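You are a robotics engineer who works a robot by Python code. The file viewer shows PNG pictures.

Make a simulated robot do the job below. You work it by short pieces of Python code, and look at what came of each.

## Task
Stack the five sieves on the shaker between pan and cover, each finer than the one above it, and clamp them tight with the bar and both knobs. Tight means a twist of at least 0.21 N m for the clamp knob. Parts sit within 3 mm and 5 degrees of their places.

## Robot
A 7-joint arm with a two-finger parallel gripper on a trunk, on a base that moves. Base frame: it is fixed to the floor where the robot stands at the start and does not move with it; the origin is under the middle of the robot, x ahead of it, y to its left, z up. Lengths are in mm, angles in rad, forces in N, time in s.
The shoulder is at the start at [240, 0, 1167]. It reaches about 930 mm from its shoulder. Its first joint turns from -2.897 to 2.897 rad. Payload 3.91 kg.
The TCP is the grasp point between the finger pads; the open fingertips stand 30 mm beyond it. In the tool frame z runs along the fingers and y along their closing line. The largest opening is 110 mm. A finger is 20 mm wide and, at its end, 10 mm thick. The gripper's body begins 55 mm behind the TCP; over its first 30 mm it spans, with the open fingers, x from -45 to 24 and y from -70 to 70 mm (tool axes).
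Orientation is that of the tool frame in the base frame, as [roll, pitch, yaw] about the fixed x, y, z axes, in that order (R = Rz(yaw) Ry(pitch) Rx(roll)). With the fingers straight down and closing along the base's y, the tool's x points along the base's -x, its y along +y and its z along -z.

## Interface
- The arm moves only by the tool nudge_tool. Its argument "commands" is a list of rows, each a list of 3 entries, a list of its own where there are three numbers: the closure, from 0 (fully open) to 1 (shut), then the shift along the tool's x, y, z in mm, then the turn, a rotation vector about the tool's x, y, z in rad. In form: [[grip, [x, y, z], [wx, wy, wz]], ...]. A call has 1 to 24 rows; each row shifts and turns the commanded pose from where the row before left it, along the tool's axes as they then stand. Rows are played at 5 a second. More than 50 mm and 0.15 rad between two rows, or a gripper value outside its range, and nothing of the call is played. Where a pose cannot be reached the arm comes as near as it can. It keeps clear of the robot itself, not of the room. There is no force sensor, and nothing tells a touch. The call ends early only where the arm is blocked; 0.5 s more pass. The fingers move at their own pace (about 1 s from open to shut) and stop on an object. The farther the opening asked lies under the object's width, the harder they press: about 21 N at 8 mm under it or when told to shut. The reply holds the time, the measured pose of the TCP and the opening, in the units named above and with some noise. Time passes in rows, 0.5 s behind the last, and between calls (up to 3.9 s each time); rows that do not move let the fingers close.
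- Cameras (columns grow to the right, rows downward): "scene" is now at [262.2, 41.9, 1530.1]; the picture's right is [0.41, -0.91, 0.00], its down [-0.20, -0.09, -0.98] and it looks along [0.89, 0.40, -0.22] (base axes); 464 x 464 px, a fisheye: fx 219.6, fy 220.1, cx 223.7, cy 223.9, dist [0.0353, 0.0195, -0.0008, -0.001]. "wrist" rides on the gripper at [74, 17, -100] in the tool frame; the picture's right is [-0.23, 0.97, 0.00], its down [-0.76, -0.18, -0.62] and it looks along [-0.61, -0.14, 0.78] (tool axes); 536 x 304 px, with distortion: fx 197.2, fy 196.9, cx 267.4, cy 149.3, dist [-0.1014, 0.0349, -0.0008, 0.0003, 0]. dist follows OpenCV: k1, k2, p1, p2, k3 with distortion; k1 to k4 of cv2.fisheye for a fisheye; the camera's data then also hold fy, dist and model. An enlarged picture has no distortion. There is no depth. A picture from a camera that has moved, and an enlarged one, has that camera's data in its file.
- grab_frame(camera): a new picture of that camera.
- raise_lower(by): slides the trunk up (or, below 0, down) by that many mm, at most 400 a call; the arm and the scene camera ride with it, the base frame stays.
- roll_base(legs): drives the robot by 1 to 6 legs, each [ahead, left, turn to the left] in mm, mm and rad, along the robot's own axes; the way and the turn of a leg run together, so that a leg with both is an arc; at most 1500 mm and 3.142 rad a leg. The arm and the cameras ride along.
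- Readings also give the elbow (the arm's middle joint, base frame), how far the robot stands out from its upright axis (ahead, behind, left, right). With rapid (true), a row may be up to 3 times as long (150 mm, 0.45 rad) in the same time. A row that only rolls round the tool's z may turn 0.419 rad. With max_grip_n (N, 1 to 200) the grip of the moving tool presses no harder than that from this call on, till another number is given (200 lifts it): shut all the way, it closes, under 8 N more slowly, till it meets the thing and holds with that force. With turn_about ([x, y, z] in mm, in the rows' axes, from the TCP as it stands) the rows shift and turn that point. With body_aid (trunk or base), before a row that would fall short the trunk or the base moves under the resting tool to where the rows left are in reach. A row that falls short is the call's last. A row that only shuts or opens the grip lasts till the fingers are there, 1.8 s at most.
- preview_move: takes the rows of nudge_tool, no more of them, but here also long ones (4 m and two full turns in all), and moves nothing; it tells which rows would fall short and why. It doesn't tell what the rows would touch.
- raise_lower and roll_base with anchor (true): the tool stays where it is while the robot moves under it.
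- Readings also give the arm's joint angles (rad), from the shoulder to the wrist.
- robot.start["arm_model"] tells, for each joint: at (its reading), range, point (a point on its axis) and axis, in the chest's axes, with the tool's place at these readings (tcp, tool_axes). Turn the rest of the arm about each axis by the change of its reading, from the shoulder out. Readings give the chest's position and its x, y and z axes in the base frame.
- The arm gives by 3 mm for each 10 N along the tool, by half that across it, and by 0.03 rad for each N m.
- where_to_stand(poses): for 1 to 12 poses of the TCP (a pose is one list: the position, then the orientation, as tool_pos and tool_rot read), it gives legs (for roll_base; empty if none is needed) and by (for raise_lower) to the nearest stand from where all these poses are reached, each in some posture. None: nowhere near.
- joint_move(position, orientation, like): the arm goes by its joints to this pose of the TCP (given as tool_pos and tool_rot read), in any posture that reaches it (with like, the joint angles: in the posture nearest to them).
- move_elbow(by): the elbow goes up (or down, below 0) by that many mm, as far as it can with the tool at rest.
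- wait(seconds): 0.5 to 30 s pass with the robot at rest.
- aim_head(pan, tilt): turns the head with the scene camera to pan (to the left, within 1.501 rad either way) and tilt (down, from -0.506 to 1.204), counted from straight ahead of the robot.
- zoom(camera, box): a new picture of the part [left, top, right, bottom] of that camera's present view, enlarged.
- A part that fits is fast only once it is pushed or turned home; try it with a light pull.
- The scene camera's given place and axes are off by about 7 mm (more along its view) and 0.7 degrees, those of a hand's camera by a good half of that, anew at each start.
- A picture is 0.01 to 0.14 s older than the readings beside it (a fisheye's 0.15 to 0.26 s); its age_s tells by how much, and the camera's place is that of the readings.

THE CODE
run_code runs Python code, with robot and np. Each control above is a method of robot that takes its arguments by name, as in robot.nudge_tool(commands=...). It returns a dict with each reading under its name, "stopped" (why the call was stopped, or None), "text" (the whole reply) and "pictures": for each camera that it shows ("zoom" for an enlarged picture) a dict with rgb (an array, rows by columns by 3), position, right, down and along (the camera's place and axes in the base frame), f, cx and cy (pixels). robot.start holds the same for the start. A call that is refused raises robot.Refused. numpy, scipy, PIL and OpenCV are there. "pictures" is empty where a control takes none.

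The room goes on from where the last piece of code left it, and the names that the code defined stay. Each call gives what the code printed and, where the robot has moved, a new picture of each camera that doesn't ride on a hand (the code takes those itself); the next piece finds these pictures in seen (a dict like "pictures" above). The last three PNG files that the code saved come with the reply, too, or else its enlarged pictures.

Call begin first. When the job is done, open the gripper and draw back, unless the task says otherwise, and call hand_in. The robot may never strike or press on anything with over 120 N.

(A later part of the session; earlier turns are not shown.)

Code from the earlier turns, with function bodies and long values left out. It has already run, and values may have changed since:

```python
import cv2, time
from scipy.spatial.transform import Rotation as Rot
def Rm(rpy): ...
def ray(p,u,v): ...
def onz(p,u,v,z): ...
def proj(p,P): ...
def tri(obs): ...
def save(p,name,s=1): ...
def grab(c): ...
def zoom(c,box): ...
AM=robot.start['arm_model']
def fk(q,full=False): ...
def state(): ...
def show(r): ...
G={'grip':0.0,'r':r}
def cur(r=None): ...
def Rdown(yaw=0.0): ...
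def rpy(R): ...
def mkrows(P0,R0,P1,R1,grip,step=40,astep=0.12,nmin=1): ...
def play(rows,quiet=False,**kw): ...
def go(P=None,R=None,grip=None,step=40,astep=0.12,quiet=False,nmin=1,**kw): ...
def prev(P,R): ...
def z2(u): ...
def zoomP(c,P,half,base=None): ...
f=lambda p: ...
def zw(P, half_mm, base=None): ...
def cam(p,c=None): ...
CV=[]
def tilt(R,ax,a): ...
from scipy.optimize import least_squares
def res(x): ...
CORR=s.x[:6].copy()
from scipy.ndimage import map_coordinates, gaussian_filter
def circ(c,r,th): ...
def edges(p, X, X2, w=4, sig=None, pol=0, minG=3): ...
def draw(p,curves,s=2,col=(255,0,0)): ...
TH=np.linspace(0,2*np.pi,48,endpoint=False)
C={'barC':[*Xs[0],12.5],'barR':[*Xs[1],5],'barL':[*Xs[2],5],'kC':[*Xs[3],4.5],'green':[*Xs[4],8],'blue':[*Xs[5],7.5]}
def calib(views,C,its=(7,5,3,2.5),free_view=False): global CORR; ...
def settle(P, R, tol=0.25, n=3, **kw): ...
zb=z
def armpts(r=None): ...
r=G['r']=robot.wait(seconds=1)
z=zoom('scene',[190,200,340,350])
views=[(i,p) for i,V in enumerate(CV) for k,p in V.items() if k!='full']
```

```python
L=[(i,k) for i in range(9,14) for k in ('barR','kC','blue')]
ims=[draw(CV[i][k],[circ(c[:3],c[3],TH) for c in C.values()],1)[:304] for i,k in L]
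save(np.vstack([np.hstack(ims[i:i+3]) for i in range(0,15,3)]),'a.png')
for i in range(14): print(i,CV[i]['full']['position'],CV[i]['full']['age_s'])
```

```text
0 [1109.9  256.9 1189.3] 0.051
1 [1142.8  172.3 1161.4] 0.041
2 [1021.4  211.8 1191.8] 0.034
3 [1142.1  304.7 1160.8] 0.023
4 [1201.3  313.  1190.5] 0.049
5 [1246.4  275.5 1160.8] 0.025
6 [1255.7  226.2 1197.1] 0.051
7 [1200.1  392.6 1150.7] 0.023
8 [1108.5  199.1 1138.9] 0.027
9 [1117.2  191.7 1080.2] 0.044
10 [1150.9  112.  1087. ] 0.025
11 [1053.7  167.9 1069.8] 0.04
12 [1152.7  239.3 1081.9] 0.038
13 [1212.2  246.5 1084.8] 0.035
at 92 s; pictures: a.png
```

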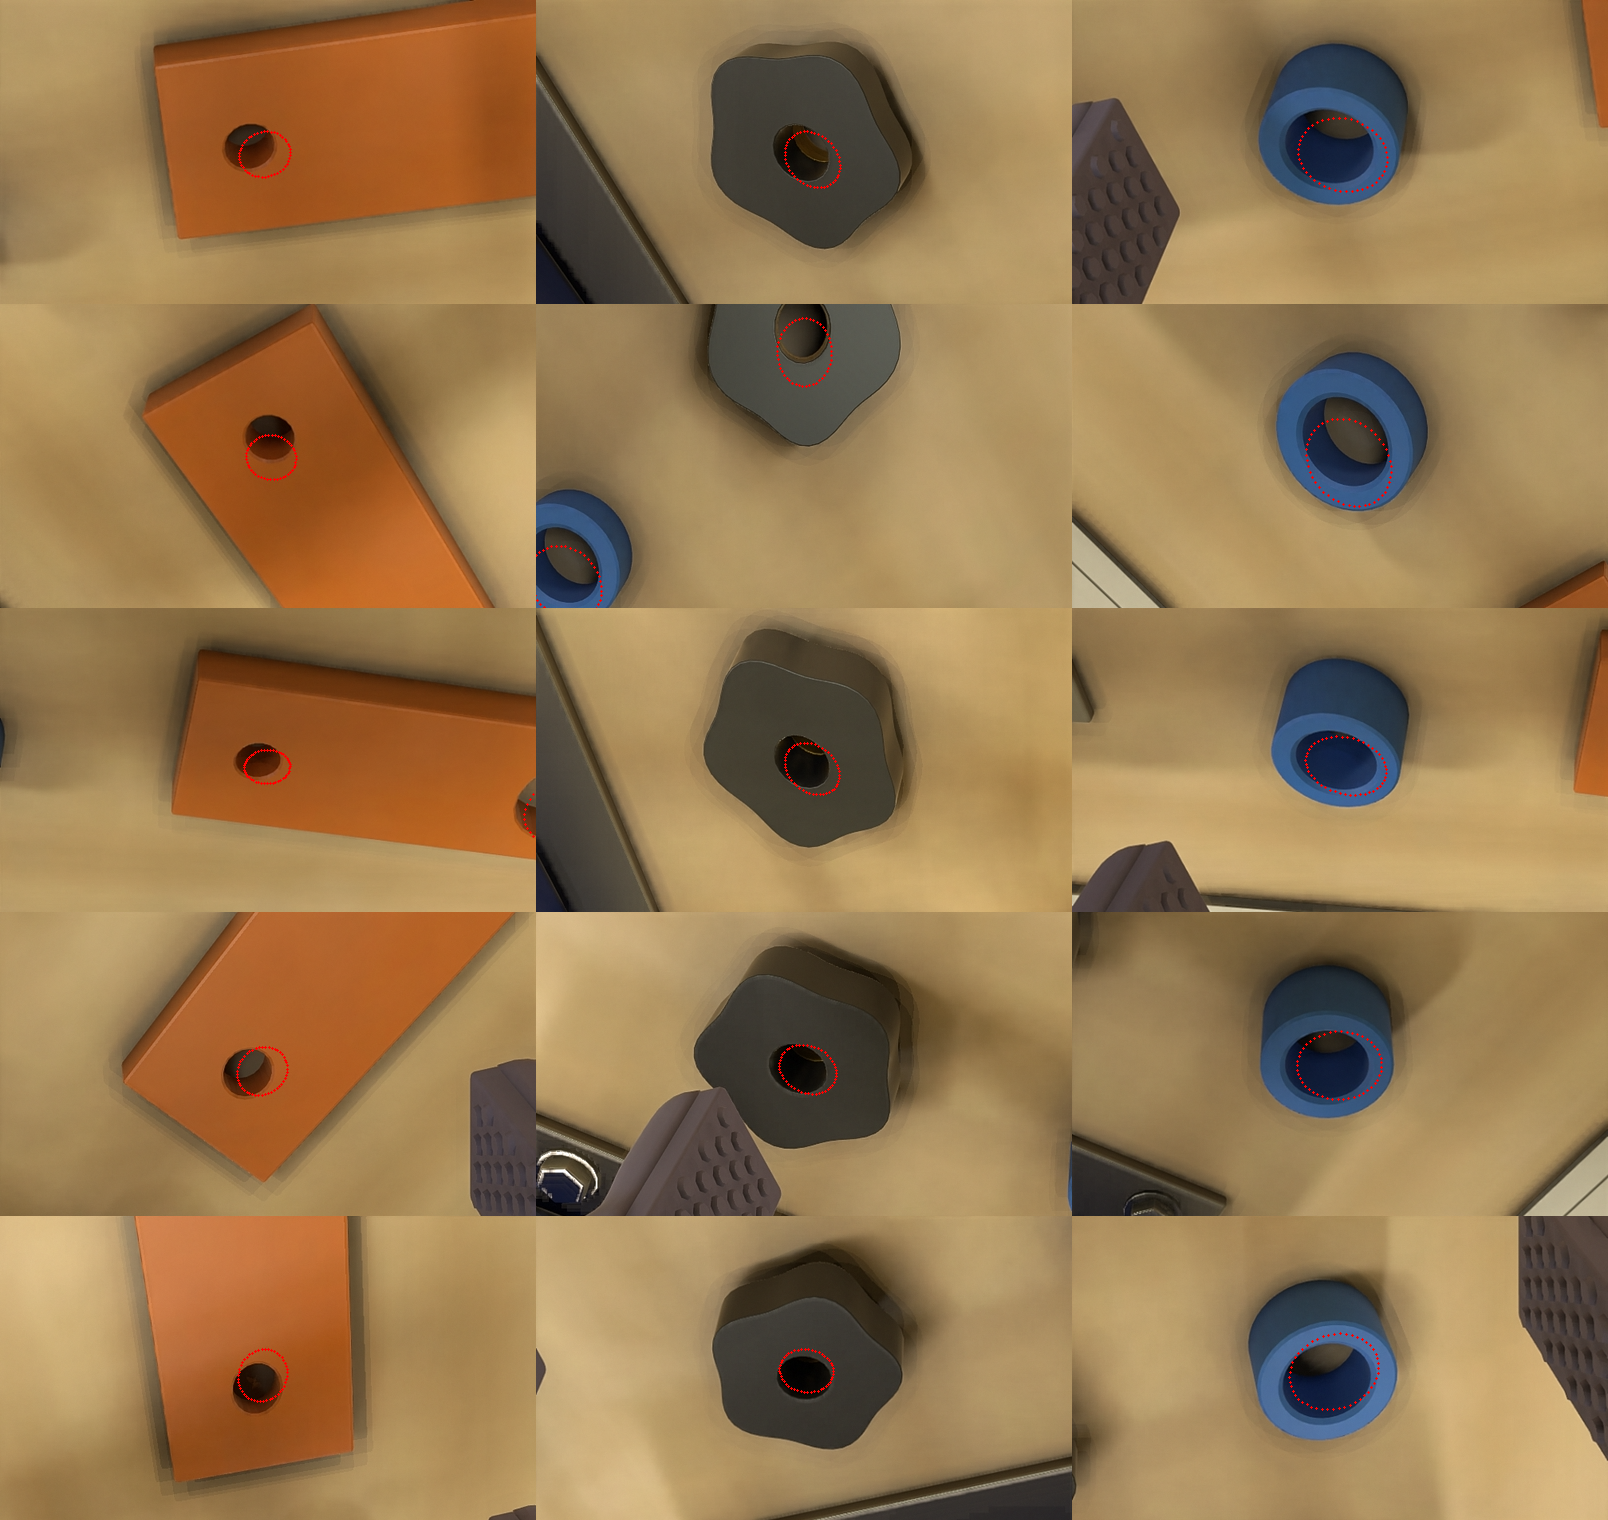

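```python
print(G['r']['text'])
def coarse(p,X,X2,W=30,pol=-1):
    q=cam(p); a=proj(q,X); t=proj(q,X2)-a; t/=np.linalg.norm(t,axis=1)[:,None]+1e-12
    n=np.stack([t[:,1],-t[:,0]],1)
    g=gaussian_filter(p['rgb'].astype(np.float32).sum(2),1.0); gy,gx=np.gradient(g); H,Wd=g.shape
    dx,dy=np.meshgrid(np.arange(-W,W+1),np.arange(-W,W+1))
    sc=np.zeros(dx.shape)
    for (u,v),nn in zip(a,n):
        U=np.round(u+dx).astype(int);V=np.round(v+dy).astype(int); ok=(U>=0)&(U<Wd)&(V>=0)&(V<H)
        U=np.clip(U,0,Wd-1);V=np.clip(V,0,H-1)
        d=(gx[V,U]*nn[0]+gy[V,U]*nn[1]); d=d*pol if pol else abs(d)
        sc+=ok*np.clip(d,-12,12)
    i=np.unravel_index(sc.argmax(),sc.shape); return np.array([dx[i],dy[i]],float),sc.max()/len(a)
def shifted(p,sh):
    q=dict(p); q['cx']=p['cx']+sh[0]; q['cy']=p['cy']+sh[1]; return q
def collect(views,C):
    E=[]
    for i,p in views:
        for j,k in enumerate(C):
            c=C[k]; X=circ(c[:3],c[3],TH); X2=circ(c[:3],c[3],TH+.01)
            a=proj(cam(p),X)
            if a[:,0].min()<3 or a[:,0].max()>532 or a[:,1].min()<3 or a[:,1].max()>300: continue
            sh,sc=coarse(p,X,X2,W=int(min(30,6+p['f']/45)))
            ok,e,n=edges(shifted(p,sh),X,X2,w=3,pol=-1,minG=4)
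            if ok.sum()>32 and sc>5: E.append((i,p,j,TH[ok],e[ok],n[ok]))
    return E
E=collect(views,C); print(len(E))
def fitE(E,C,grp=None,fs=False):
    names=list(C); m=6+4*len(names)
    def res(x,split=False):
        out=[]
        for i,p,j,th,e,n in E:
            c=x[6+4*j:10+4*j].copy(); q=cam(p,x[:6])
            if fs: q['f']=q['f']*(1+x[m+4])
            X=circ(c[:3],c[3],th)
            if grp and grp(i): X=(X-[1200,180,0])@Rot.from_euler('z',x[m+3]).as_matrix().T+[1200,180,0]+x[m:m+3]
            sc=((c[:3]-q['position'])@q['along'])/p['f']
            out.append(((proj(q,X)-e)*n).sum(1)*sc)
        if split: return out
        return np.r_[np.concatenate(out),x[:3]/4*0.3,x[3:6]/0.007*0.3,x[m:]*0.01]
    x0=np.r_[CORR,np.concatenate([C[k] for k in names]),np.zeros(5)]
    s=least_squares(res,x0,loss='soft_l1',f_scale=0.3,x_scale=np.r_[1,1,1,.004,.004,.004,np.ones(4*len(names)),1,1,1,.004,.004])
    print(np.round(s.x[:6],4).tolist(),np.round(s.x[m:],4).tolist(),np.median(abs(s.fun)),s.cost)
    print(s.x[6:m].reshape(-1,4))
    D={}
    for (i,p,j,th,e,n),o in zip(E,res(s.x,True)): D.setdefault(i,[]).append(np.linalg.lstsq(n,o,rcond=None)[0])
    print({i:np.round(np.median(d,0),2).tolist() for i,d in D.items()})
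    return s.x
xa=fitE(E,C); xb=fitE(E,C,grp=lambda i:i>=9); xc=fitE([e for e in E if e[0]>=9],C)
```

```text
time: 91.8
tool_pos: [1170.5, 199.6, 1132.9]
tool_rot: [-3.139, 0.0, 1.542]
gripper_width: 109.9
joint angles: [0.672, 1.819, -1.23, 2.11, -1.176, 1.723, -0.024]
elbow: [1117.8, -151.9, 1269.9]
trunk travel left (down, up): [-685.0, -3.0]
robot x, y, heading: [589.9, 36.6, 0.002]
stands out: [655.0, 340.0, 340.0, 340.0]
chest position: [726.5, 36.7, 1170.4]
chest axes: [[1.0, 0.005, 0.0], [-0.005, 1.0, 0.0], [0.0, 0.0, 1.0]]
head pan, tilt: [0.0, 0.702]
62
[1.5625, -0.2035, 0.3802, -0.0134, -0.0143, 0.01] [0.0, 0.0, 0.0, 0.0, 0.0] 0.2085595636962312 148.89096908853918
[[1228.544  260.047  889.284   11.952]
 [1221.696  190.222  889.01     4.784]
 [1235.87   329.7    889.083    4.77 ]
 [1152.995  117.8    900.198    5.394]
 [1042.067  119.932  897.08     8.417]
 [1225.789  121.513  896.31     8.48 ]]
{0: [-0.11, 0.8], 1: [-0.22, -0.17], 2: [0.11, -0.08], 3: [-0.06, 0.07], 4: [-0.67, -0.94], 5: [-0.1, 0.01], 6: [0.72, 0.06], 7: [0.24, 0.16], 8: [-0.01, -0.88], 9: [0.08, -0.14], 10: [0.17, 0.71], 11: [-0.23, -0.36], 12: [0.04, 0.27], 13: [-0.02, -0.31]}
[-0.6824, -0.2929, 2.7019, -0.0103, 0.0028, -0.0099] [-1.7166, -1.009, 0.0533, -0.0016, 0.0] 0.1925633228250591 131.04300937187068
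[[1227.741  261.186  888.665   11.863]
 [1222.71   191.692  888.637    4.745]
 [1233.23   330.622  888.286    4.742]
 [1156.599  118.228  900.046    5.348]
 [1046.548  117.173  896.809    8.324]
 [1228.574  123.814  895.991    8.401]]
{0: [0.06, 0.77], 1: [-0.22, -0.19], 2: [0.04, -0.08], 3: [0.01, 0.03], 4: [-0.64, -0.93], 5: [-0.18, -0.24], 6: [0.42, 0.13], 7: [0.04, 0.2], 8: [0.16, -0.76], 9: [0.02, -0.11], 10: [0.17, 0.49], 11: [-0.35, -0.33], 12: [-0.03, 0.33], 13: [0.03, -0.16]}
[2.0882, 0.3731, 7.655, -0.005, -0.013, -0.0054] [0.0, 0.0, 0.0, 0.0, 0.0] 0.12257056333136009 13.358154333941446
[[1226.075  256.887  890.681   11.435]
 [1220.136  189.689  891.195    4.535]
 [1122.622  192.523 1074.454   -0.   ]
 [1155.307  119.326  902.1      5.197]
 [1157.11   236.052 1076.139    0.   ]
 [1225.119  123.997  898.364    8.138]]
{9: [-0.09, -0.18], 10: [0.11, 0.14], 11: [-0.05, 0.01], 12: [-0.01, 0.18], 13: [0.03, -0.26]}
at 92 s; pictures: none, as the robot has not moved
```

```python
CORR=xb[:6].copy()
r=go([1150,180,1230],Rdown(-0.8))
r=G['r']=robot.move_elbow(by=100); show(r)
SV=[]
for P,yaw in [([1150,130,1230],-1.3),([1120,-40,1230],0),([1150,-200,1230],1.0)]:
    r=go(P,Rdown(yaw))
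    if G['bad']: break
    G['r']=robot.wait(seconds=1.0); b=grab('wrist'); SV.append(b)
save(np.vstack([cv2.resize(b['rgb'][:230],None,fx=2,fy=2,interpolation=cv2.INTER_CUBIC) for b in SV]),'a.png')
```

```text
t 93.6 pos [1150.1, 180.3, 1231.4] rot [3.138, 0.004, 2.344] w 109.9 q [0.7, 1.906, -1.009, 2.023, -1.002, 1.885, -0.826] elb [1103.2, -153.1, 1307.6] base [590.0, 36.6, 0.002] trunk [-685.0, -3.0] stopped None
  !! joints allow a turn about the tool's z of: [4.014, -2.269]
t 94.8 pos [1150.4, 180.2, 1230.9] rot [3.14, 0.005, 2.34] w 109.9 q [0.855, 2.161, -1.121, 2.021, -0.853, 1.655, -1.0] elb [1042.2, -158.2, 1378.5] base [590.0, 36.6, 0.002] trunk [-685.0, -3.0] stopped None
  !! out of reach, approached as far as the arm can: row 1
t 96.2 pos [1149.6, 129.6, 1228.8] rot [3.139, -0.004, 1.84] w 109.9 q [0.96, 2.04, -1.04, 2.07, -0.895, 1.747, -0.532] elb [1032.1, -201.7, 1347.6] base [589.9, 36.6, 0.002] trunk [-685.0, -3.0] stopped None
  !! joints allow a turn about the tool's z of: [3.491, -2.618]
t 99.9 pos [1119.0, -39.3, 1231.1] rot [-3.14, 0.001, 3.141] w 109.9 q [1.459, 1.904, -0.915, 2.155, -0.902, 1.876, -2.218] elb [890.3, -291.1, 1307.8] base [589.9, 36.6, 0.002] trunk [-685.0, -3.0] stopped None
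  !! joints allow a turn about the tool's z of: [0.175, -0.873]
t 102.4 pos [1137.7, -128.5, 1230.2] rot [-3.141, -0.002, -2.575] w 109.9 q [1.522, 1.789, -0.942, 2.025, -1.058, 2.011, -3.012] elb [873.0, -309.2, 1267.9] base [590.0, 36.6, 0.002] trunk [-685.0, -3.0] stopped None
  !! out of reach, approached as far as the arm can: row 6 (row 6: joint 6, 7 at its end (1 is at the shoulder); short by 18.0 mm and 0.105 rad)
  !! joints allow a turn about the tool's z of: [0.873, 0.0]
at 102 s; pictures: scene, a.png
```

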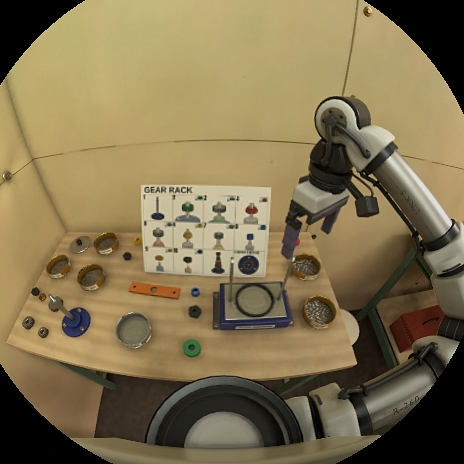

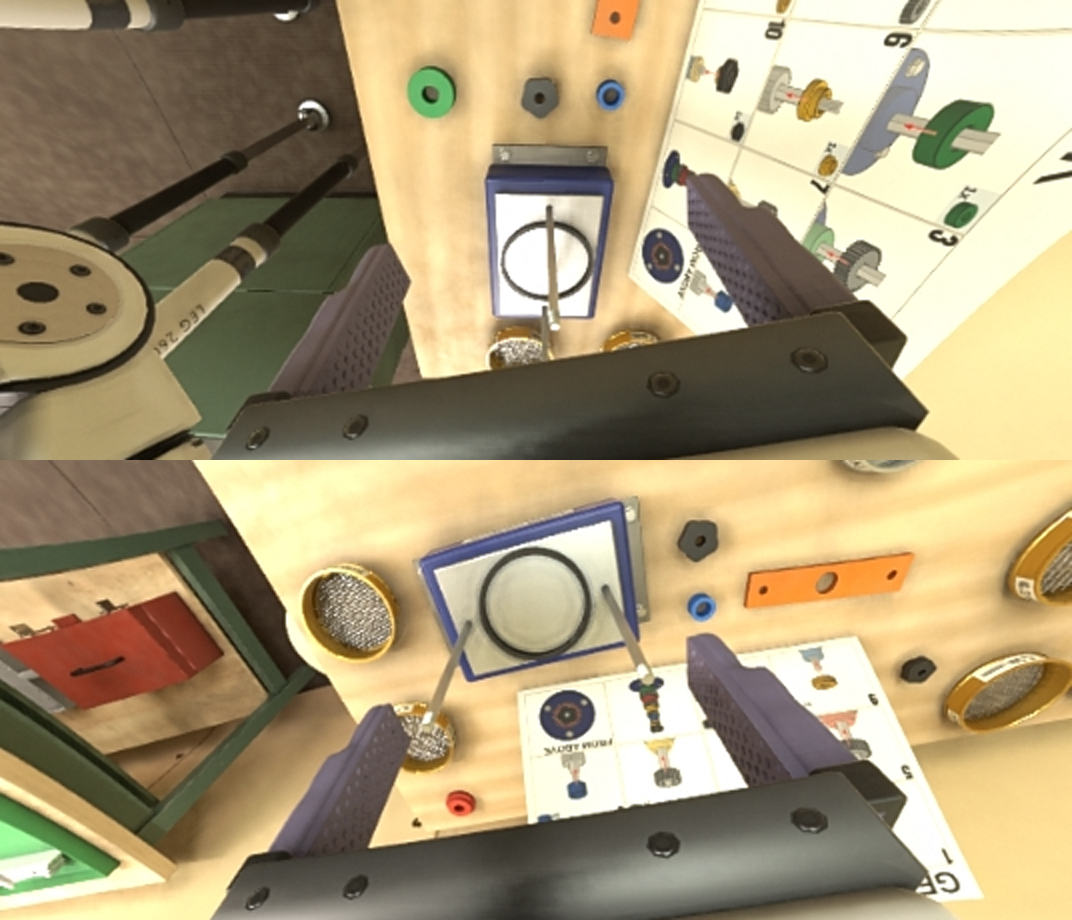

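```python
G['r']=robot.wait(seconds=0.5)
pS=grab('scene')
ZS=[zoom('scene',b) for b in ([205,235,305,335],[130,175,280,325],[20,220,140,340])]
for p in ZS: p['cam']='scene'
for p,n in zip(ZS,'abc'): save(p,n+'.png',2)
```

```text
at 103 s; pictures: scene, a.png, b.png, c.png
```

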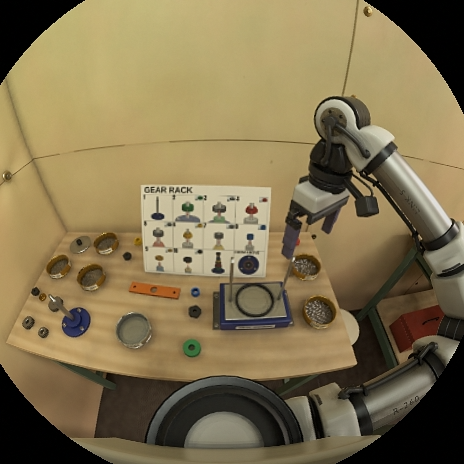

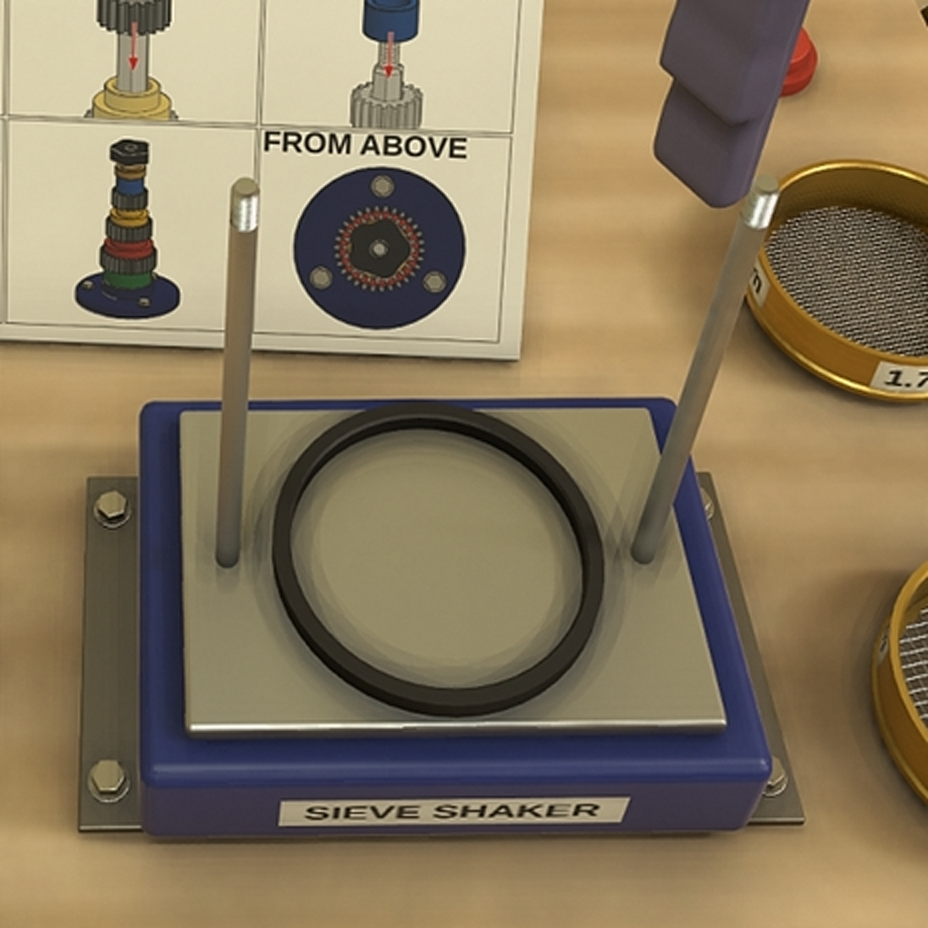

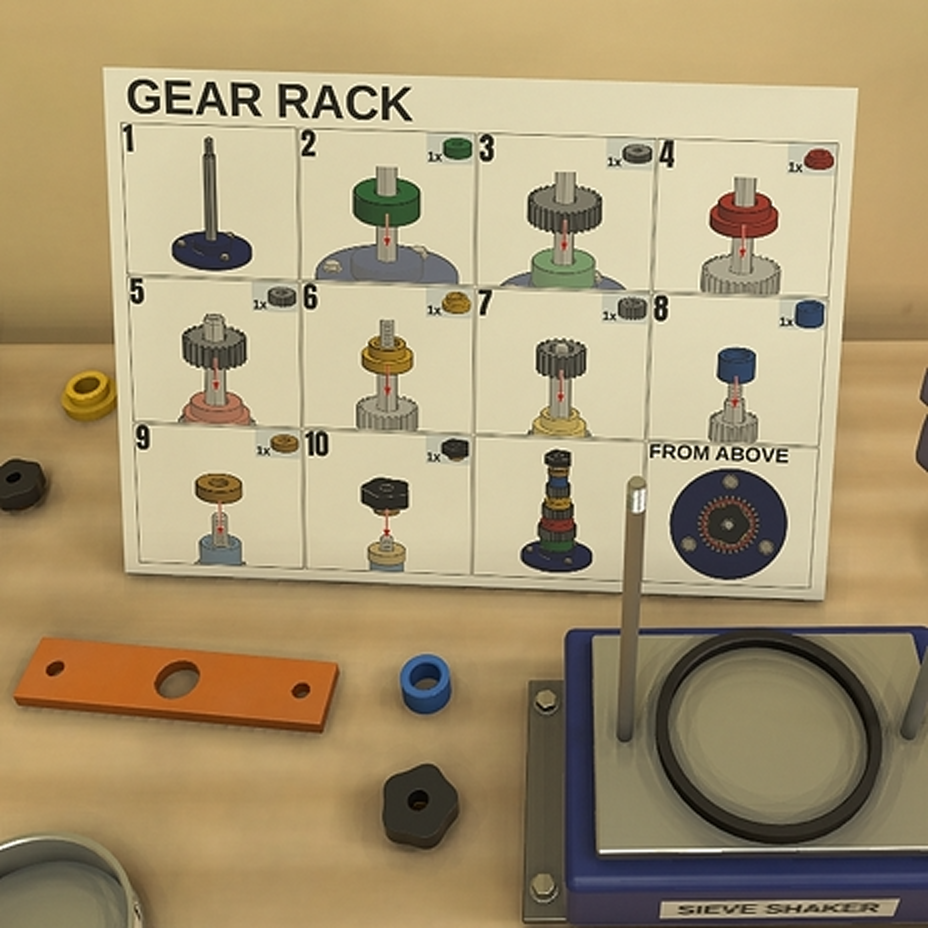

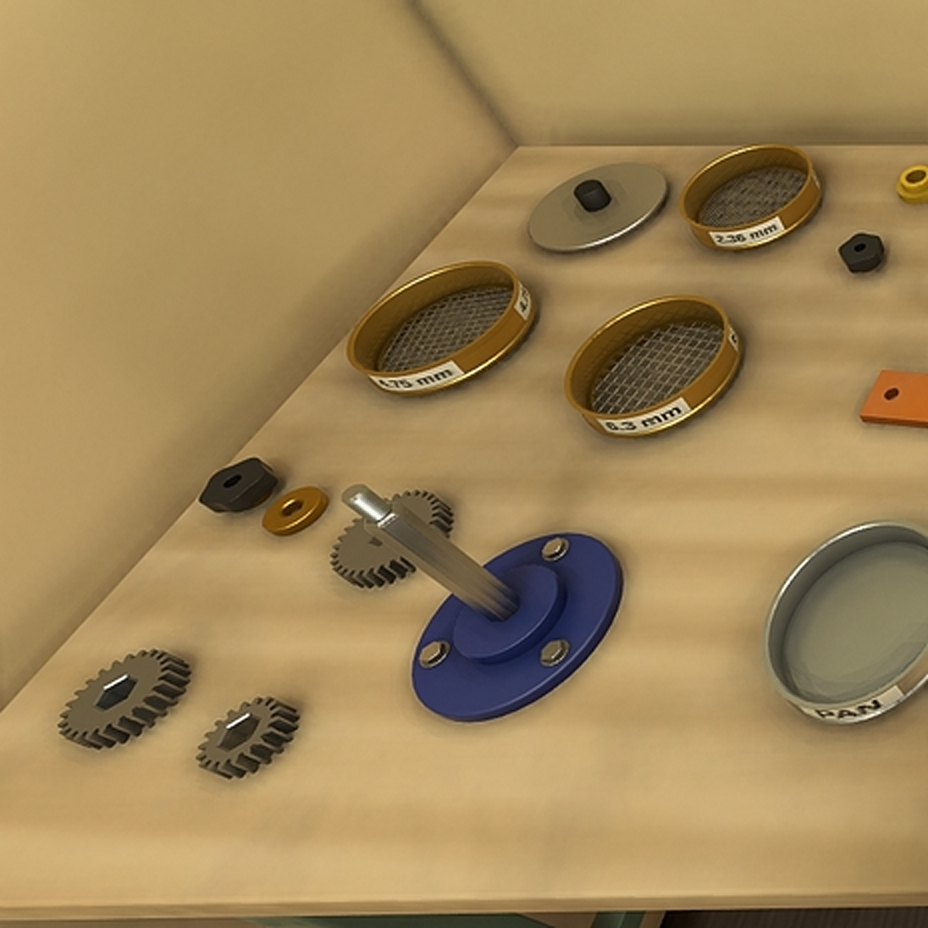

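```python
def o2(p,u,v): return (cam(p),z2(u),z2(v))
T={'rodLt':[o2(ZS[0],245,186),o2(SV[0],555,326),o2(SV[1],647,218)],'rodRt':[o2(ZS[0],767,182),o2(SV[1],426,273)],
'rodLb':[o2(ZS[0],227,560),o2(SV[0],549,208),o2(SV[1],605,129)],'rodRb':[o2(ZS[0],643,555),o2(SV[1],470,164),o2(SV[0],544,308)],
'cBR':[o2(ZS[1],825,598),o2(SV[0],630,274),o2(SV[1],518,231)],'cBL':[o2(ZS[1],126,573),o2(SV[1],860,176)],'cTL':[o2(ZS[1],104,68),o2(SV[1],982,437)],
'kB':[o2(ZS[2],859,247),o2(SV[1],919,211)]}
for k,o in T.items():
    X,e=tri(o); print(k,X,np.round(e,1))
for k,(i,u,v,zz) in {'barC':(1,177,679,888.6),'barR':(1,301,690,888.6),'kC':(1,419,800,900),'kB':(2,859,247,900),'kA':(2,232,481,900),'s475':(2,436,318,908),'s63':(2,648,356,908),'s236':(2,749,187,908),'cover':(2,598,207,885),'post':(2,505,608,900),'tblBL':(2,518,146,880)}.items(): print(k,onz(ZS[i],z2(u),z2(v),zz))
print(onz(pS,319,309,908),onz(pS,305,264,908),onz(pS,357,372,880),onz(pS,7,341,880))
for zz in (1000,1020,1040,1060): print(onz(ZS[2],z2(355),z2(494),zz))
```

```text
rodLt [1167.964   16.32  1121.469] [5.9 2.2 0.7]
rodRt [1188.454 -133.735 1099.574] [5.1 2. ]
rodLb [1168.015   16.658  933.551] [6.8 1.7 0.5]
rodRb [1171.387 -122.399  935.664] [8.2 0.8 1.7]
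cBR [1291.323 -104.779  876.364] [2.4 1.3 0.3]
cBL [1292.9    313.278  892.073] [0.4 0.2]
cTL [1444.045  308.274 1144.54 ] [0.4 0.3]
kB [1358.875  402.602  896.575] [1.9 1.3]
barC [1223.833  265.317  888.6  ]
barR [1217.397  195.539  888.6  ]
kC [1149.277  122.202  900.   ]
kB [1359.868  402.825  900.   ]
kA [1155.708  741.07   900.   ]
s475 [1280.927  691.063  908.   ]
s63 [1248.111  512.994  908.   ]
s236 [1420.715  518.336  908.   ]
cover [1418.084  659.392  885.   ]
post [1077.752  509.64   900.   ]
tblBL [1502.211  787.313  880.   ]
[1138.886 -248.426  908.   ] [1317.142 -245.872  908.   ] [ 938.367 -329.5    880.   ] [949.063 770.227 880.   ]
[1096.198  547.923 1000.   ]
[1085.981  526.855 1020.   ]
[1075.765  505.788 1040.   ]
[1065.549  484.721 1060.   ]
at 103 s; pictures: none, as the robot has not moved
```

```python
RODL=np.array([1168.,16.5]); RODR=np.array([1170.,-122.]); ZT=880.5
def obstacles():
    O={}
    zs=np.linspace(934,1121,20)
    O['rodL']=np.c_[np.tile(RODL,(20,1)),zs]; O['rodR']=np.c_[np.tile(RODR,(20,1)),zs]
    O['post']=np.c_[np.tile([1078,510],(12,1)),np.linspace(900,1040,12)]
    a,b=np.meshgrid(np.linspace(0,1,20),np.linspace(0,1,22)); a=a.ravel();b=b.ravel()
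    O['card']=np.c_[1292+152*a,-108+422*b,882+265*a]
    a,b=np.meshgrid(np.linspace(300,1520,50),np.linspace(880,1500,25))
    O['wallL']=np.c_[a.ravel(),np.full(a.size,792),b.ravel()]
    a,b=np.meshgrid(np.linspace(-400,800,50),np.linspace(880,1500,25))
    O['wallB']=np.c_[np.full(a.size,1510),a.ravel(),b.ravel()]
    return O
OB=obstacles()
def segd(Q,a,b):
    d=b-a; t=np.clip((Q-a)@d/(d@d),0,1); return np.linalg.norm(Q-a-t[:,None]*d,axis=1)
def boxd(Q,lo,hi): return np.linalg.norm(np.maximum(np.maximum(np.array(lo)-Q,Q-np.array(hi)),0),axis=1)
def clear(q,r=None):
    r=r or G['r']; P,R,pts=fk(q,True); A=np.array(r['chest axes']).T; c=np.array(r['chest position'])
    pts=pts@A.T+c; P=A@P+c; R=A@R
    arm=[];hand=[]
    for k,Q in OB.items():
        for nm,a,b,rad in (('upper',pts[1],pts[3],70),('link4',pts[3],pts[4],70),('fore',pts[4],pts[5],50),('wrist',pts[5],pts[6],50)):
            arm.append((round(segd(Q,a,b).min()-rad,0),nm,k))
        L=(Q-P)@R
        hand.append((round(boxd(L,[-45,-70,-110],[28,70,-55]).min()-4,0),'body',k))
        hand.append((round(segd(L,np.array([82,19,-108.]),np.array([35,8,-160.])).min()-28,0),'cam',k))
    return min(arm),min(hand)
QLO,QHI=np.array(AM['range']).T
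def ik(P,R,q0,r=None):
    r=r or G['r']; A=np.array(r['chest axes']).T; c=np.array(r['chest position'])
    Pl=A.T@(np.array(P)-c); Rl=A.T@R; q0=np.array(q0,float)
    def f(q):
        p,Rr=fk(q); return np.r_[p-Pl,300*Rot.from_matrix(Rl.T@Rr).as_rotvec(),(q-q0)*2]
    s=least_squares(f,np.clip(q0,QLO+1e-4,QHI-1e-4),bounds=(QLO,QHI)); return s.x,np.linalg.norm(s.fun[:6])
def sgo(P=None,R=None,chunk=90,amin=12,hmin=5,step=30,quiet=False,**kw):
    # guarded straight move
    P0,R0=cur(); P=P0 if P is None else np.array(P,float); R=R0 if R is None else R
    rv=Rot.from_matrix(R0.T@R).as_rotvec()
    n=int(max(1,np.ceil(np.linalg.norm(P-P0)/chunk),np.ceil(np.linalg.norm(rv)/0.9)))
    Pa,Ra=P0,R0; worst=[]
    for i in range(1,n+1):
        Pb=P0+(P-P0)*i/n; Rb=R0@Rot.from_rotvec(rv*i/n).as_matrix()
        q=G['r']['joint angles']; now=clear(q)
        for f in (1/3,2/3,1):
            t=(i-1+f)/n; q,e=ik(P0+(P-P0)*t,R0@Rot.from_rotvec(rv*t).as_matrix(),q); ca,ch=clear(q)
            if e>4 or (ca[0]<amin and ca[0]<now[0][0]) or (ch[0]<hmin and ch[0]<now[1][0]):
                print('GUARD',Pb,e,ca,ch,np.round(q,2)); G['bad']=True; return G['r']
        r=play(mkrows(Pa,Ra,Pb,Rb,G['grip'],step,0.12),True,**kw); Pa,Ra=Pb,Rb
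        if G['bad']: return r
        worst.append(clear(r['joint angles']))
    if not quiet: print('at',r['tool_pos'],r['tool_rot'],'w',r['gripper_width'],'elb',r['elbow'],'q7',r['joint angles'][6],'clear',min(w[0] for w in worst),min(w[1] for w in worst))
    return r
def rest(t=0.6):
    G['r']=robot.wait(seconds=t); return G['r']
def chk():
    if G.get('bad'): raise RuntimeError('stopped')
def trim(P,R,n=3,tol=0.25):
    for i in range(n):
        rest(); P0,R0=cur(); e=np.linalg.norm(P0-P); a=Rot.from_matrix(R0.T@R).magnitude()
        if e<tol and a<0.002: break
        if e>6: print('trim: far off',e); G['bad']=True; return
        go(P,R,quiet=True)
    else: rest()
    P0,R0=cur(); return np.round(P0-P,2),np.round(Rot.from_matrix(R.T@R0).as_rotvec(),4)
def drive(x,y,h=0,**kw):
    bx,by,bh=G['r']['robot x, y, heading']; d=Rot.from_euler('z',-bh).apply([x-bx,y-by,0])
    r=G['r']=robot.roll_base(legs=[[float(d[0]),float(d[1]),float(h-bh)]],**kw); G['bad']=bool(r['stopped']); show(r); return r
sgo([1130,60,1230],Rdown(-1.2)); chk()
drive(410,20); chk()
sgo([1100,200,1150],Rdown(-1.2)); chk()
print(trim(np.array([1100,200,1150.]),Rdown(-1.2)))
```

```text
at [1129.4, 59.1, 1229.9] [3.139, -0.005, 1.939] w 109.9 elb [959.7, -248.3, 1347.0] q7 -0.794 clear (np.float64(198.0), 'wrist', 'rodL') (np.float64(160.0), 'body', 'rodL')
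t 109.2 pos [951.6, 41.0, 1229.4] rot [3.14, -0.007, 1.939] w 109.9 q [1.229, 2.026, -0.967, 2.155, -0.846, 1.747, -0.798] elb [780.8, -269.3, 1344.7] base [410.8, 15.8, -0.001] trunk [-685.0, -2.0] stopped None
at [1098.5, 198.5, 1151.4] [3.139, 0.003, 1.939] w 109.9 elb [950.7, -126.4, 1302.2] q7 -0.702 clear (np.float64(190.0), 'link4', 'rodL') (np.float64(160.0), 'body', 'rodL')
(array([-2.3, -0.9,  0.2]), array([-0.001,  0.001,  0.005]))
at 117 s; pictures: scene
```

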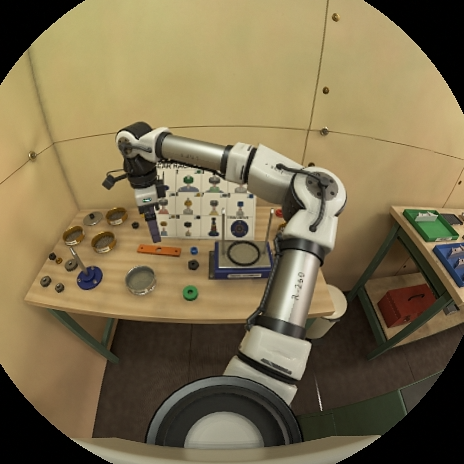

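```python
P0,R0=cur()
def rel(d,n=1,rv=(0,0,0),**kw):
    P,R=cur(); rows=mkrows(P,R,P+np.array(d,float),R@Rot.from_rotvec(rv).as_matrix(),G['grip'],nmin=n); return play(rows,True,**kw)
def pr(tag):
    P,R=cur(); print(tag,P-P0,np.round(Rot.from_matrix(R@R0.T).as_rotvec(),4),G['r']['joint angles'])
for i in range(2): rest(); pr('wait')
for i in range(3): rel([0,0,0]); pr('zero')
for d in [[1,0,0]]*4+[[-1,0,0]]*4+[[0,1,0]]*3+[[0,-1,0]]*3+[[0,0,-1]]*3+[[0,0,1]]*3:
    rel(d); rest(0.5); pr(d)
```

```text
wait [0. 0. 0.] [0. 0. 0.] [0.552, 1.927, -1.386, 1.733, -1.185, 1.684, -0.696]
wait [0. 0. 0.] [0. 0. 0.] [0.552, 1.927, -1.386, 1.733, -1.185, 1.684, -0.696]
zero [0. 0. 0.] [0. 0. 0.] [0.552, 1.927, -1.386, 1.733, -1.185, 1.684, -0.696]
zero [0. 0. 0.] [0. 0. 0.] [0.552, 1.927, -1.386, 1.733, -1.185, 1.684, -0.696]
zero [0. 0. 0.] [0. 0. 0.] [0.552, 1.927, -1.386, 1.733, -1.185, 1.684, -0.696]
[1, 0, 0] [ 2.7 -1.1  0.2] [0. 0. 0.] [0.55, 1.927, -1.388, 1.728, -1.187, 1.684, -0.702]
[1, 0, 0] [ 3.2 -0.9 -0.1] [0. 0. 0.] [0.548, 1.927, -1.388, 1.724, -1.187, 1.686, -0.703]
[1, 0, 0] [ 3.   1.2 -0.3] [0. 0. 0.] [0.548, 1.927, -1.388, 1.723, -1.187, 1.686, -0.705]
[1, 0, 0] [3.8 0.8 0.7] [0. 0. 0.] [0.546, 1.927, -1.389, 1.719, -1.189, 1.686, -0.707]
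[-1, 0, 0] [3.8 0.8 0.7] [0. 0. 0.] [0.546, 1.927, -1.389, 1.719, -1.189, 1.686, -0.707]
[-1, 0, 0] [3.7 1.1 2.1] [0. 0. 0.] [0.546, 1.929, -1.386, 1.723, -1.185, 1.688, -0.702]
[-1, 0, 0] [1.3 0.2 0.4] [0. 0. 0.] [0.548, 1.927, -1.386, 1.728, -1.185, 1.684, -0.698]
[-1, 0, 0] [ 0.6 -0.1  1. ] [0. 0. 0.] [0.548, 1.929, -1.386, 1.731, -1.185, 1.684, -0.696]
[0, 1, 0] [-0.1  0.8  0. ] [0. 0. 0.] [0.546, 1.929, -1.386, 1.728, -1.185, 1.684, -0.698]
[0, 1, 0] [ 0.6  1.5 -0.2] [0. 0. 0.] [0.545, 1.929, -1.388, 1.728, -1.185, 1.684, -0.696]
[0, 1, 0] [1.1 3.6 0.7] [0. 0. 0.] [0.541, 1.929, -1.388, 1.723, -1.185, 1.684, -0.698]
[0, -1, 0] [0.2 1.3 1.2] [0. 0. 0.] [0.543, 1.929, -1.388, 1.726, -1.185, 1.684, -0.696]
[0, -1, 0] [1.3 2.2 1.2] [0. 0. 0.] [0.545, 1.929, -1.388, 1.726, -1.185, 1.684, -0.698]
[0, -1, 0] [2.  0.7 1. ] [0. 0. 0.] [0.548, 1.927, -1.386, 1.728, -1.185, 1.686, -0.698]
[0, 0, -1] [ 1.3  1.1 -0.7] [0. 0. 0.] [0.548, 1.927, -1.388, 1.73, -1.187, 1.684, -0.698]
[0, 0, -1] [ 1.   0.9 -2.2] [0. 0. 0.] [0.548, 1.925, -1.389, 1.731, -1.189, 1.682, -0.698]
[0, 0, -1] [ 1.1  0.8 -2.1] [0. 0. 0.] [0.548, 1.923, -1.389, 1.731, -1.189, 1.681, -0.696]
[0, 0, 1] [ 1.1  0.8 -2. ] [0. 0. 0.] [0.548, 1.923, -1.389, 1.731, -1.189, 1.681, -0.696]
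[0, 0, 1] [1.5 1.3 0.1] [0. 0. 0.] [0.548, 1.927, -1.388, 1.73, -1.187, 1.684, -0.698]
[0, 0, 1] [0.7 2.4 1.6] [0. 0. 0.] [0.548, 1.927, -1.386, 1.728, -1.185, 1.686, -0.698]
at 138 s; pictures: scene
```

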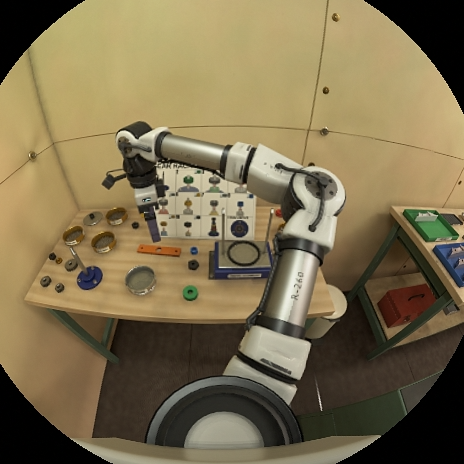

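```python
b=grab('wrist'); Q=np.array([1156.6,118.2,900]); u,v=proj(cam(b),Q)[0]; print(u,v)
box=[int(u-46),int(v-26),int(u+46),int(v+26)]
def gimg(): 
    p=zoom('wrist',box); return p,cv2.cvtColor(p['rgb'],cv2.COLOR_RGB2GRAY).astype(np.float32)
pr0,g0=gimg(); cq=cam(pr0); uv0=proj(cq,Q)[0]
def track(g):
    x,y=int(uv0[0]),int(uv0[1]); t=g0[y-70:y+70,x-70:x+70]; m=cv2.matchTemplate(g,t,cv2.TM_CCOEFF_NORMED); _,_,_,(i,j)=cv2.minMaxLoc(m)
    f=lambda a,b,c:0.5*(a-c)/(a-2*b+c)
    return np.array([i+f(*m[j,i-1:i+2])-(x-70),j+f(*m[j-1:j+2,i])-(y-70)])
P0,R0=cur(); cum=np.zeros(3)
for d in [[1,0,0]]*4+[[-1,0,0]]*4+[[0,1,0]]*3+[[0,-1,0]]*3+[[0.3,0,0]]*3+[[-0.9,0,0]]+[[30,0,0],[-30,0,0],[-30,0,0],[30,0,0],[0,30,0],[0,-30,0],[0,-30,0],[0,30,0],[0,0,30],[0,0,-30],[0,0,-30],[0,0,30]]:
    play([[0,(R0.T@np.array(d,float)).tolist(),[0,0,0]]],True); rest(0.5); cum+=d
    if np.linalg.norm(cum)>10: continue
    p,g=gimg(); sh=track(g); X=onz(cq,*(uv0+sh),900)
    print(d,'cmd',cum[:2],'seen',-(X-Q)[:2].round(2),'read',cur()[0]-P0,G['r']['tool_rot'])
```

```text
291.7860481604835 100.57619939478009
[1, 0, 0] cmd [1. 0.] seen [0.99 0.06] read [ 1.  -1.6 -1.6] [3.141, -0.001, 1.937]
[1, 0, 0] cmd [2. 0.] seen [1.94 0.08] read [ 3.4 -3.3 -0.7] [3.141, -0.001, 1.937]
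[1, 0, 0] cmd [3. 0.] seen [1.94 0.06] read [ 3.4 -3.3 -0.7] [3.141, -0.001, 1.937]
[1, 0, 0] cmd [4. 0.] seen [3.46 0.03] read [ 4.3 -1.2  0.1] [3.141, -0.001, 1.937]
[-1, 0, 0] cmd [3. 0.] seen [ 2.47 -0.93] read [ 2.7 -2.4 -0.9] [3.141, -0.001, 1.937]
[-1, 0, 0] cmd [2. 0.] seen [ 1.48 -0.  ] read [ 1.1 -1.6 -0.3] [3.141, -0.001, 1.937]
[-1, 0, 0] cmd [1. 0.] seen [0.52 0.02] read [ 1.3 -1.1 -0.9] [3.141, -0.001, 1.937]
[-1, 0, 0] cmd [0. 0.] seen [-0.47 -0.04] read [ 0.4 -1.6  0.1] [3.141, -0.001, 1.937]
[0, 1, 0] cmd [0. 1.] seen [-0.47  0.92] read [ 0.3 -1.1 -1.3] [3.141, -0.001, 1.937]
[0, 1, 0] cmd [0. 2.] seen [-0.52  1.88] read [-0.1  0.5  0.4] [3.141, -0.001, 1.937]
[0, 1, 0] cmd [0. 3.] seen [-0.51  2.81] read [-0.3  1.6 -1. ] [3.141, -0.001, 1.937]
[0, -1, 0] cmd [0. 2.] seen [0.54 1.48] read [ 1.6 -0.3 -0.5] [3.141, -0.001, 1.937]
[0, -1, 0] cmd [0. 1.] seen [0.53 0.49] read [ 1.5 -2.4 -1.9] [3.141, -0.001, 1.937]
[0, -1, 0] cmd [0. 0.] seen [ 0.53 -0.49] read [ 1.1 -2.8 -0.4] [3.141, -0.001, 1.937]
[0.3, 0, 0] cmd [0.3 0. ] seen [ 0.54 -0.49] read [ 1.1 -2.8 -0.3] [3.141, -0.001, 1.937]
[0.3, 0, 0] cmd [0.6 0. ] seen [ 0.55 -0.49] read [ 1.1 -2.8 -0.3] [3.141, -0.001, 1.937]
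[0.3, 0, 0] cmd [0.9 0. ] seen [ 0.55 -0.5 ] read [ 1.1 -2.8 -0.3] [3.141, -0.001, 1.937]
[-0.9, 0, 0] cmd [-0.  0.] seen [ 0.56 -0.5 ] read [ 1.1 -2.8 -0.3] [3.141, -0.001, 1.937]
[-30, 0, 0] cmd [0. 0.] seen [-1.16  0.81] read [-0.4 -0.9 -0.8] [-3.136, -0.004, 1.934]
[30, 0, 0] cmd [0. 0.] seen [-0.59 -0.35] read [ 1.9 -0.6 -0.3] [-3.136, -0.003, 1.935]
[0, -30, 0] cmd [0. 0.] seen [-1.53 -1.62] read [ 1.1 -2.6  1.2] [-3.136, -0.003, 1.935]
[0, 30, 0] cmd [0. 0.] seen [-2.16 -2.13] read [-1.2 -2.1  0.6] [-3.137, -0.003, 1.936]
[0, 0, -30] cmd [0. 0.] seen [-0.5  -0.79] read [ 0.3 -0.6  1. ] [-3.137, -0.003, 1.936]
[0, 0, 30] cmd [0. 0.] seen [0.39 0.11] read [ 2.4 -0.8  1. ] [-3.137, -0.003, 1.936]
at 169 s; pictures: scene, 324_zoom.png, 329_zoom.png, 334_zoom.png
```

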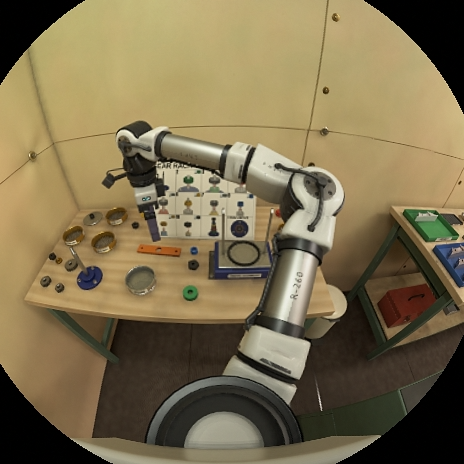

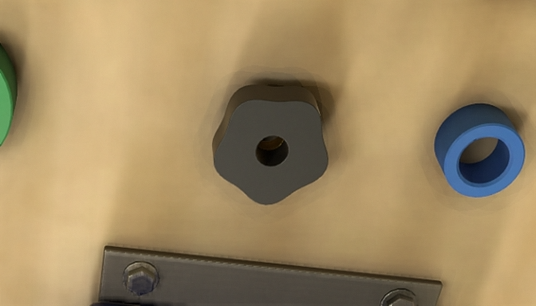

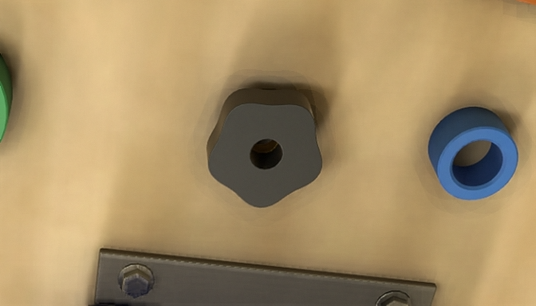

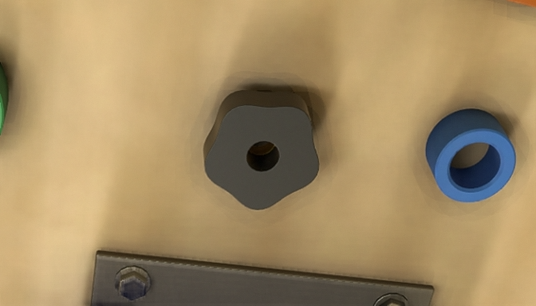

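```python
def meas(r=None):
    r=r or G['r']; return np.array(r['tool_pos'],float),Rm(r['tool_rot'])
def resync(): G['Pc'],G['Rc']=meas(); G['n']=1
def cur(r=None): return G['Pc'].copy(),G['Rc'].copy()
def blend():
    # free air only: pull the belief of the commanded pose toward the reading
    P,R=meas(); G['n']=min(G['n']+1,6); k=1/G['n']
    G['Pc']=G['Pc']+k*(P-G['Pc']); G['Rc']=G['Rc']@Rot.from_rotvec(k*Rot.from_matrix(G['Rc'].T@R).as_rotvec()).as_matrix()
def play(rows,quiet=False,**kw):
    for i in range(0,len(rows),24):
        part=rows[i:i+24]
        r=robot.nudge_tool(commands=part,**kw); G['r']=r
        bad=r['stopped'] or 'out of reach' in r['text'] or 'blocked' in r['text']
        if bad: show(r); G['bad']=True; resync(); return r
        ta=np.array(kw.get('turn_about',[0,0,0]),float)
        for g,d,w in part:
            Q=G['Pc']+G['Rc']@(ta+np.array(d)); G['Rc']=G['Rc']@Rot.from_rotvec(w).as_matrix(); G['Pc']=Q-G['Rc']@ta
    G['bad']=False
    if not quiet: show(r)
    return r
def err():
    P,R=meas(); return (P-G['Pc']).round(1),Rot.from_matrix(R@G['Rc'].T).as_rotvec().round(4).tolist()
_drive=drive
def drive(*a,**k):
    r=_drive(*a,**k); rest(); resync(); return r
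def zw(P,half_mm,base=None):
    b=base or grab('wrist'); u,v=proj(cam(b),P)[0]
    d=(np.array(P)-b['position'])@b['along']
    hh=max(26,half_mm*197/d*1.15); hw=hh*536/304
    hh=min(hh,152);hw=min(hw,268)
    l=np.clip(u-hw,0,536-2*hw); t=np.clip(v-hh,0,304-2*hh)
    p=zoom('wrist',[round(l),round(t),round(l+2*hw),round(t+2*hh)]); p['cam']='wrist'; p['cmd']=cur(); p['meas']=meas(); p['w']=G['r']['gripper_width']
    return p
rest(); resync()
C={k:xb[6+4*j:10+4*j].copy() for j,k in enumerate(C)}
def addview():
    rest(0.8); e=err(); blend(); b=grab('wrist'); V={'full':b}
    for k,c in C.items():
        u,v=proj(cam(b),c[:3])[0]
        if 10<u<526 and 8<v<175 and (c[:3]-b['position'])@b['along']>0: V[k]=zw(c[:3],20,b)
    CV.append(V); print(len(CV)-1,e,list(V)[1:])
for P,yaw in [([1100,200,1080],-1.2),([1215,262,1000],-1.2),([1215,262,940],-1.2),([1215,262,940],-0.4),([1215,262,940],0.4),([1215,262,940],1.1),([1215,262,940],-2.0),([1215,262,940],-2.8),([1215,262,940],-3.6),([1215,262,940],-4.3)]:
    if yaw==-2.0: sgo(P,Rdown(-0.5),quiet=True); chk()
    sgo(P,Rdown(yaw)); chk(); addview()
```

```text
at [1098.1, 198.8, 1078.6] [3.14, 0.002, 1.944] w 109.9 elb [959.9, -136.7, 1266.4] q7 -0.67 clear (np.float64(149.0), 'fore', 'rodL') (np.float64(146.0), 'body', 'rodL')
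14 (array([-1.8, -1.2, -1.5]), [0.0006, -0.0015, 0.0024]) ['barC', 'barR', 'kC', 'green', 'blue']
at [1213.4, 261.6, 1001.1] [-3.141, 0.0, 1.941] w 109.9 elb [1004.6, -31.3, 1214.7] q7 -0.897 clear (np.float64(55.0), 'link4', 'rodL') (np.float64(80.0), 'body', 'card')
15 (array([-1.7, -0.3,  1. ]), [0.0009, -0.0024, 0.0014]) ['barC', 'barR', 'barL', 'kC', 'green', 'blue']
at [1214.0, 262.4, 940.8] [3.139, 0.002, 1.943] w 109.9 elb [1004.2, -33.7, 1183.7] q7 -0.894 clear (np.float64(27.0), 'link4', 'rodL') (np.float64(50.0), 'body', 'card')
16 (array([-1.3,  0.6,  0.9]), [0.0009, -0.0024, 0.0014]) ['barC', 'barR', 'barL']
at [1213.9, 262.0, 939.1] [3.142, -0.002, 2.739] w 109.9 elb [1003.0, -30.8, 1181.3] q7 -1.693 clear (np.float64(25.0), 'link4', 'rodL') (np.float64(59.0), 'body', 'card')
17 (array([-1.1, -0.1, -0.9]), [0.0013, 0.0016, -0.0036]) ['barC', 'barR', 'barL', 'kC']
at [1214.3, 261.8, 939.2] [-3.14, 0.0, -2.74] w 109.9 elb [1006.9, -33.4, 1180.0] q7 -2.496 clear (np.float64(24.0), 'link4', 'rodL') (np.float64(58.0), 'body', 'card')
18 (array([-0.8, -0.2, -0.8]), [0.0005, 0.0002, -0.0004]) ['barC', 'barR', 'barL', 'blue']
GUARD [1215.  262.  940.] 36.95115037915634 (np.float64(32.0), 'link4', 'rodL') (np.float64(70.0), 'body', 'card') [ 0.27  1.61 -1.68  1.43 -1.57  1.45 -3.  ]
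Traceback (most recent call last):
  File "code28", line 45, in <module>
    sgo(P,Rdown(yaw)); chk(); addview()
                       ~~~^^
  File "code25", line 58, in chk
    if G.get('bad'): raise RuntimeError('stopped')
                     ^^^^^^^^^^^^^^^^^^^^^^^^^^^^^
RuntimeError: stopped
at 181 s; pictures: scene, 372_zoom.png, 373_zoom.png, 374_zoom.png
```

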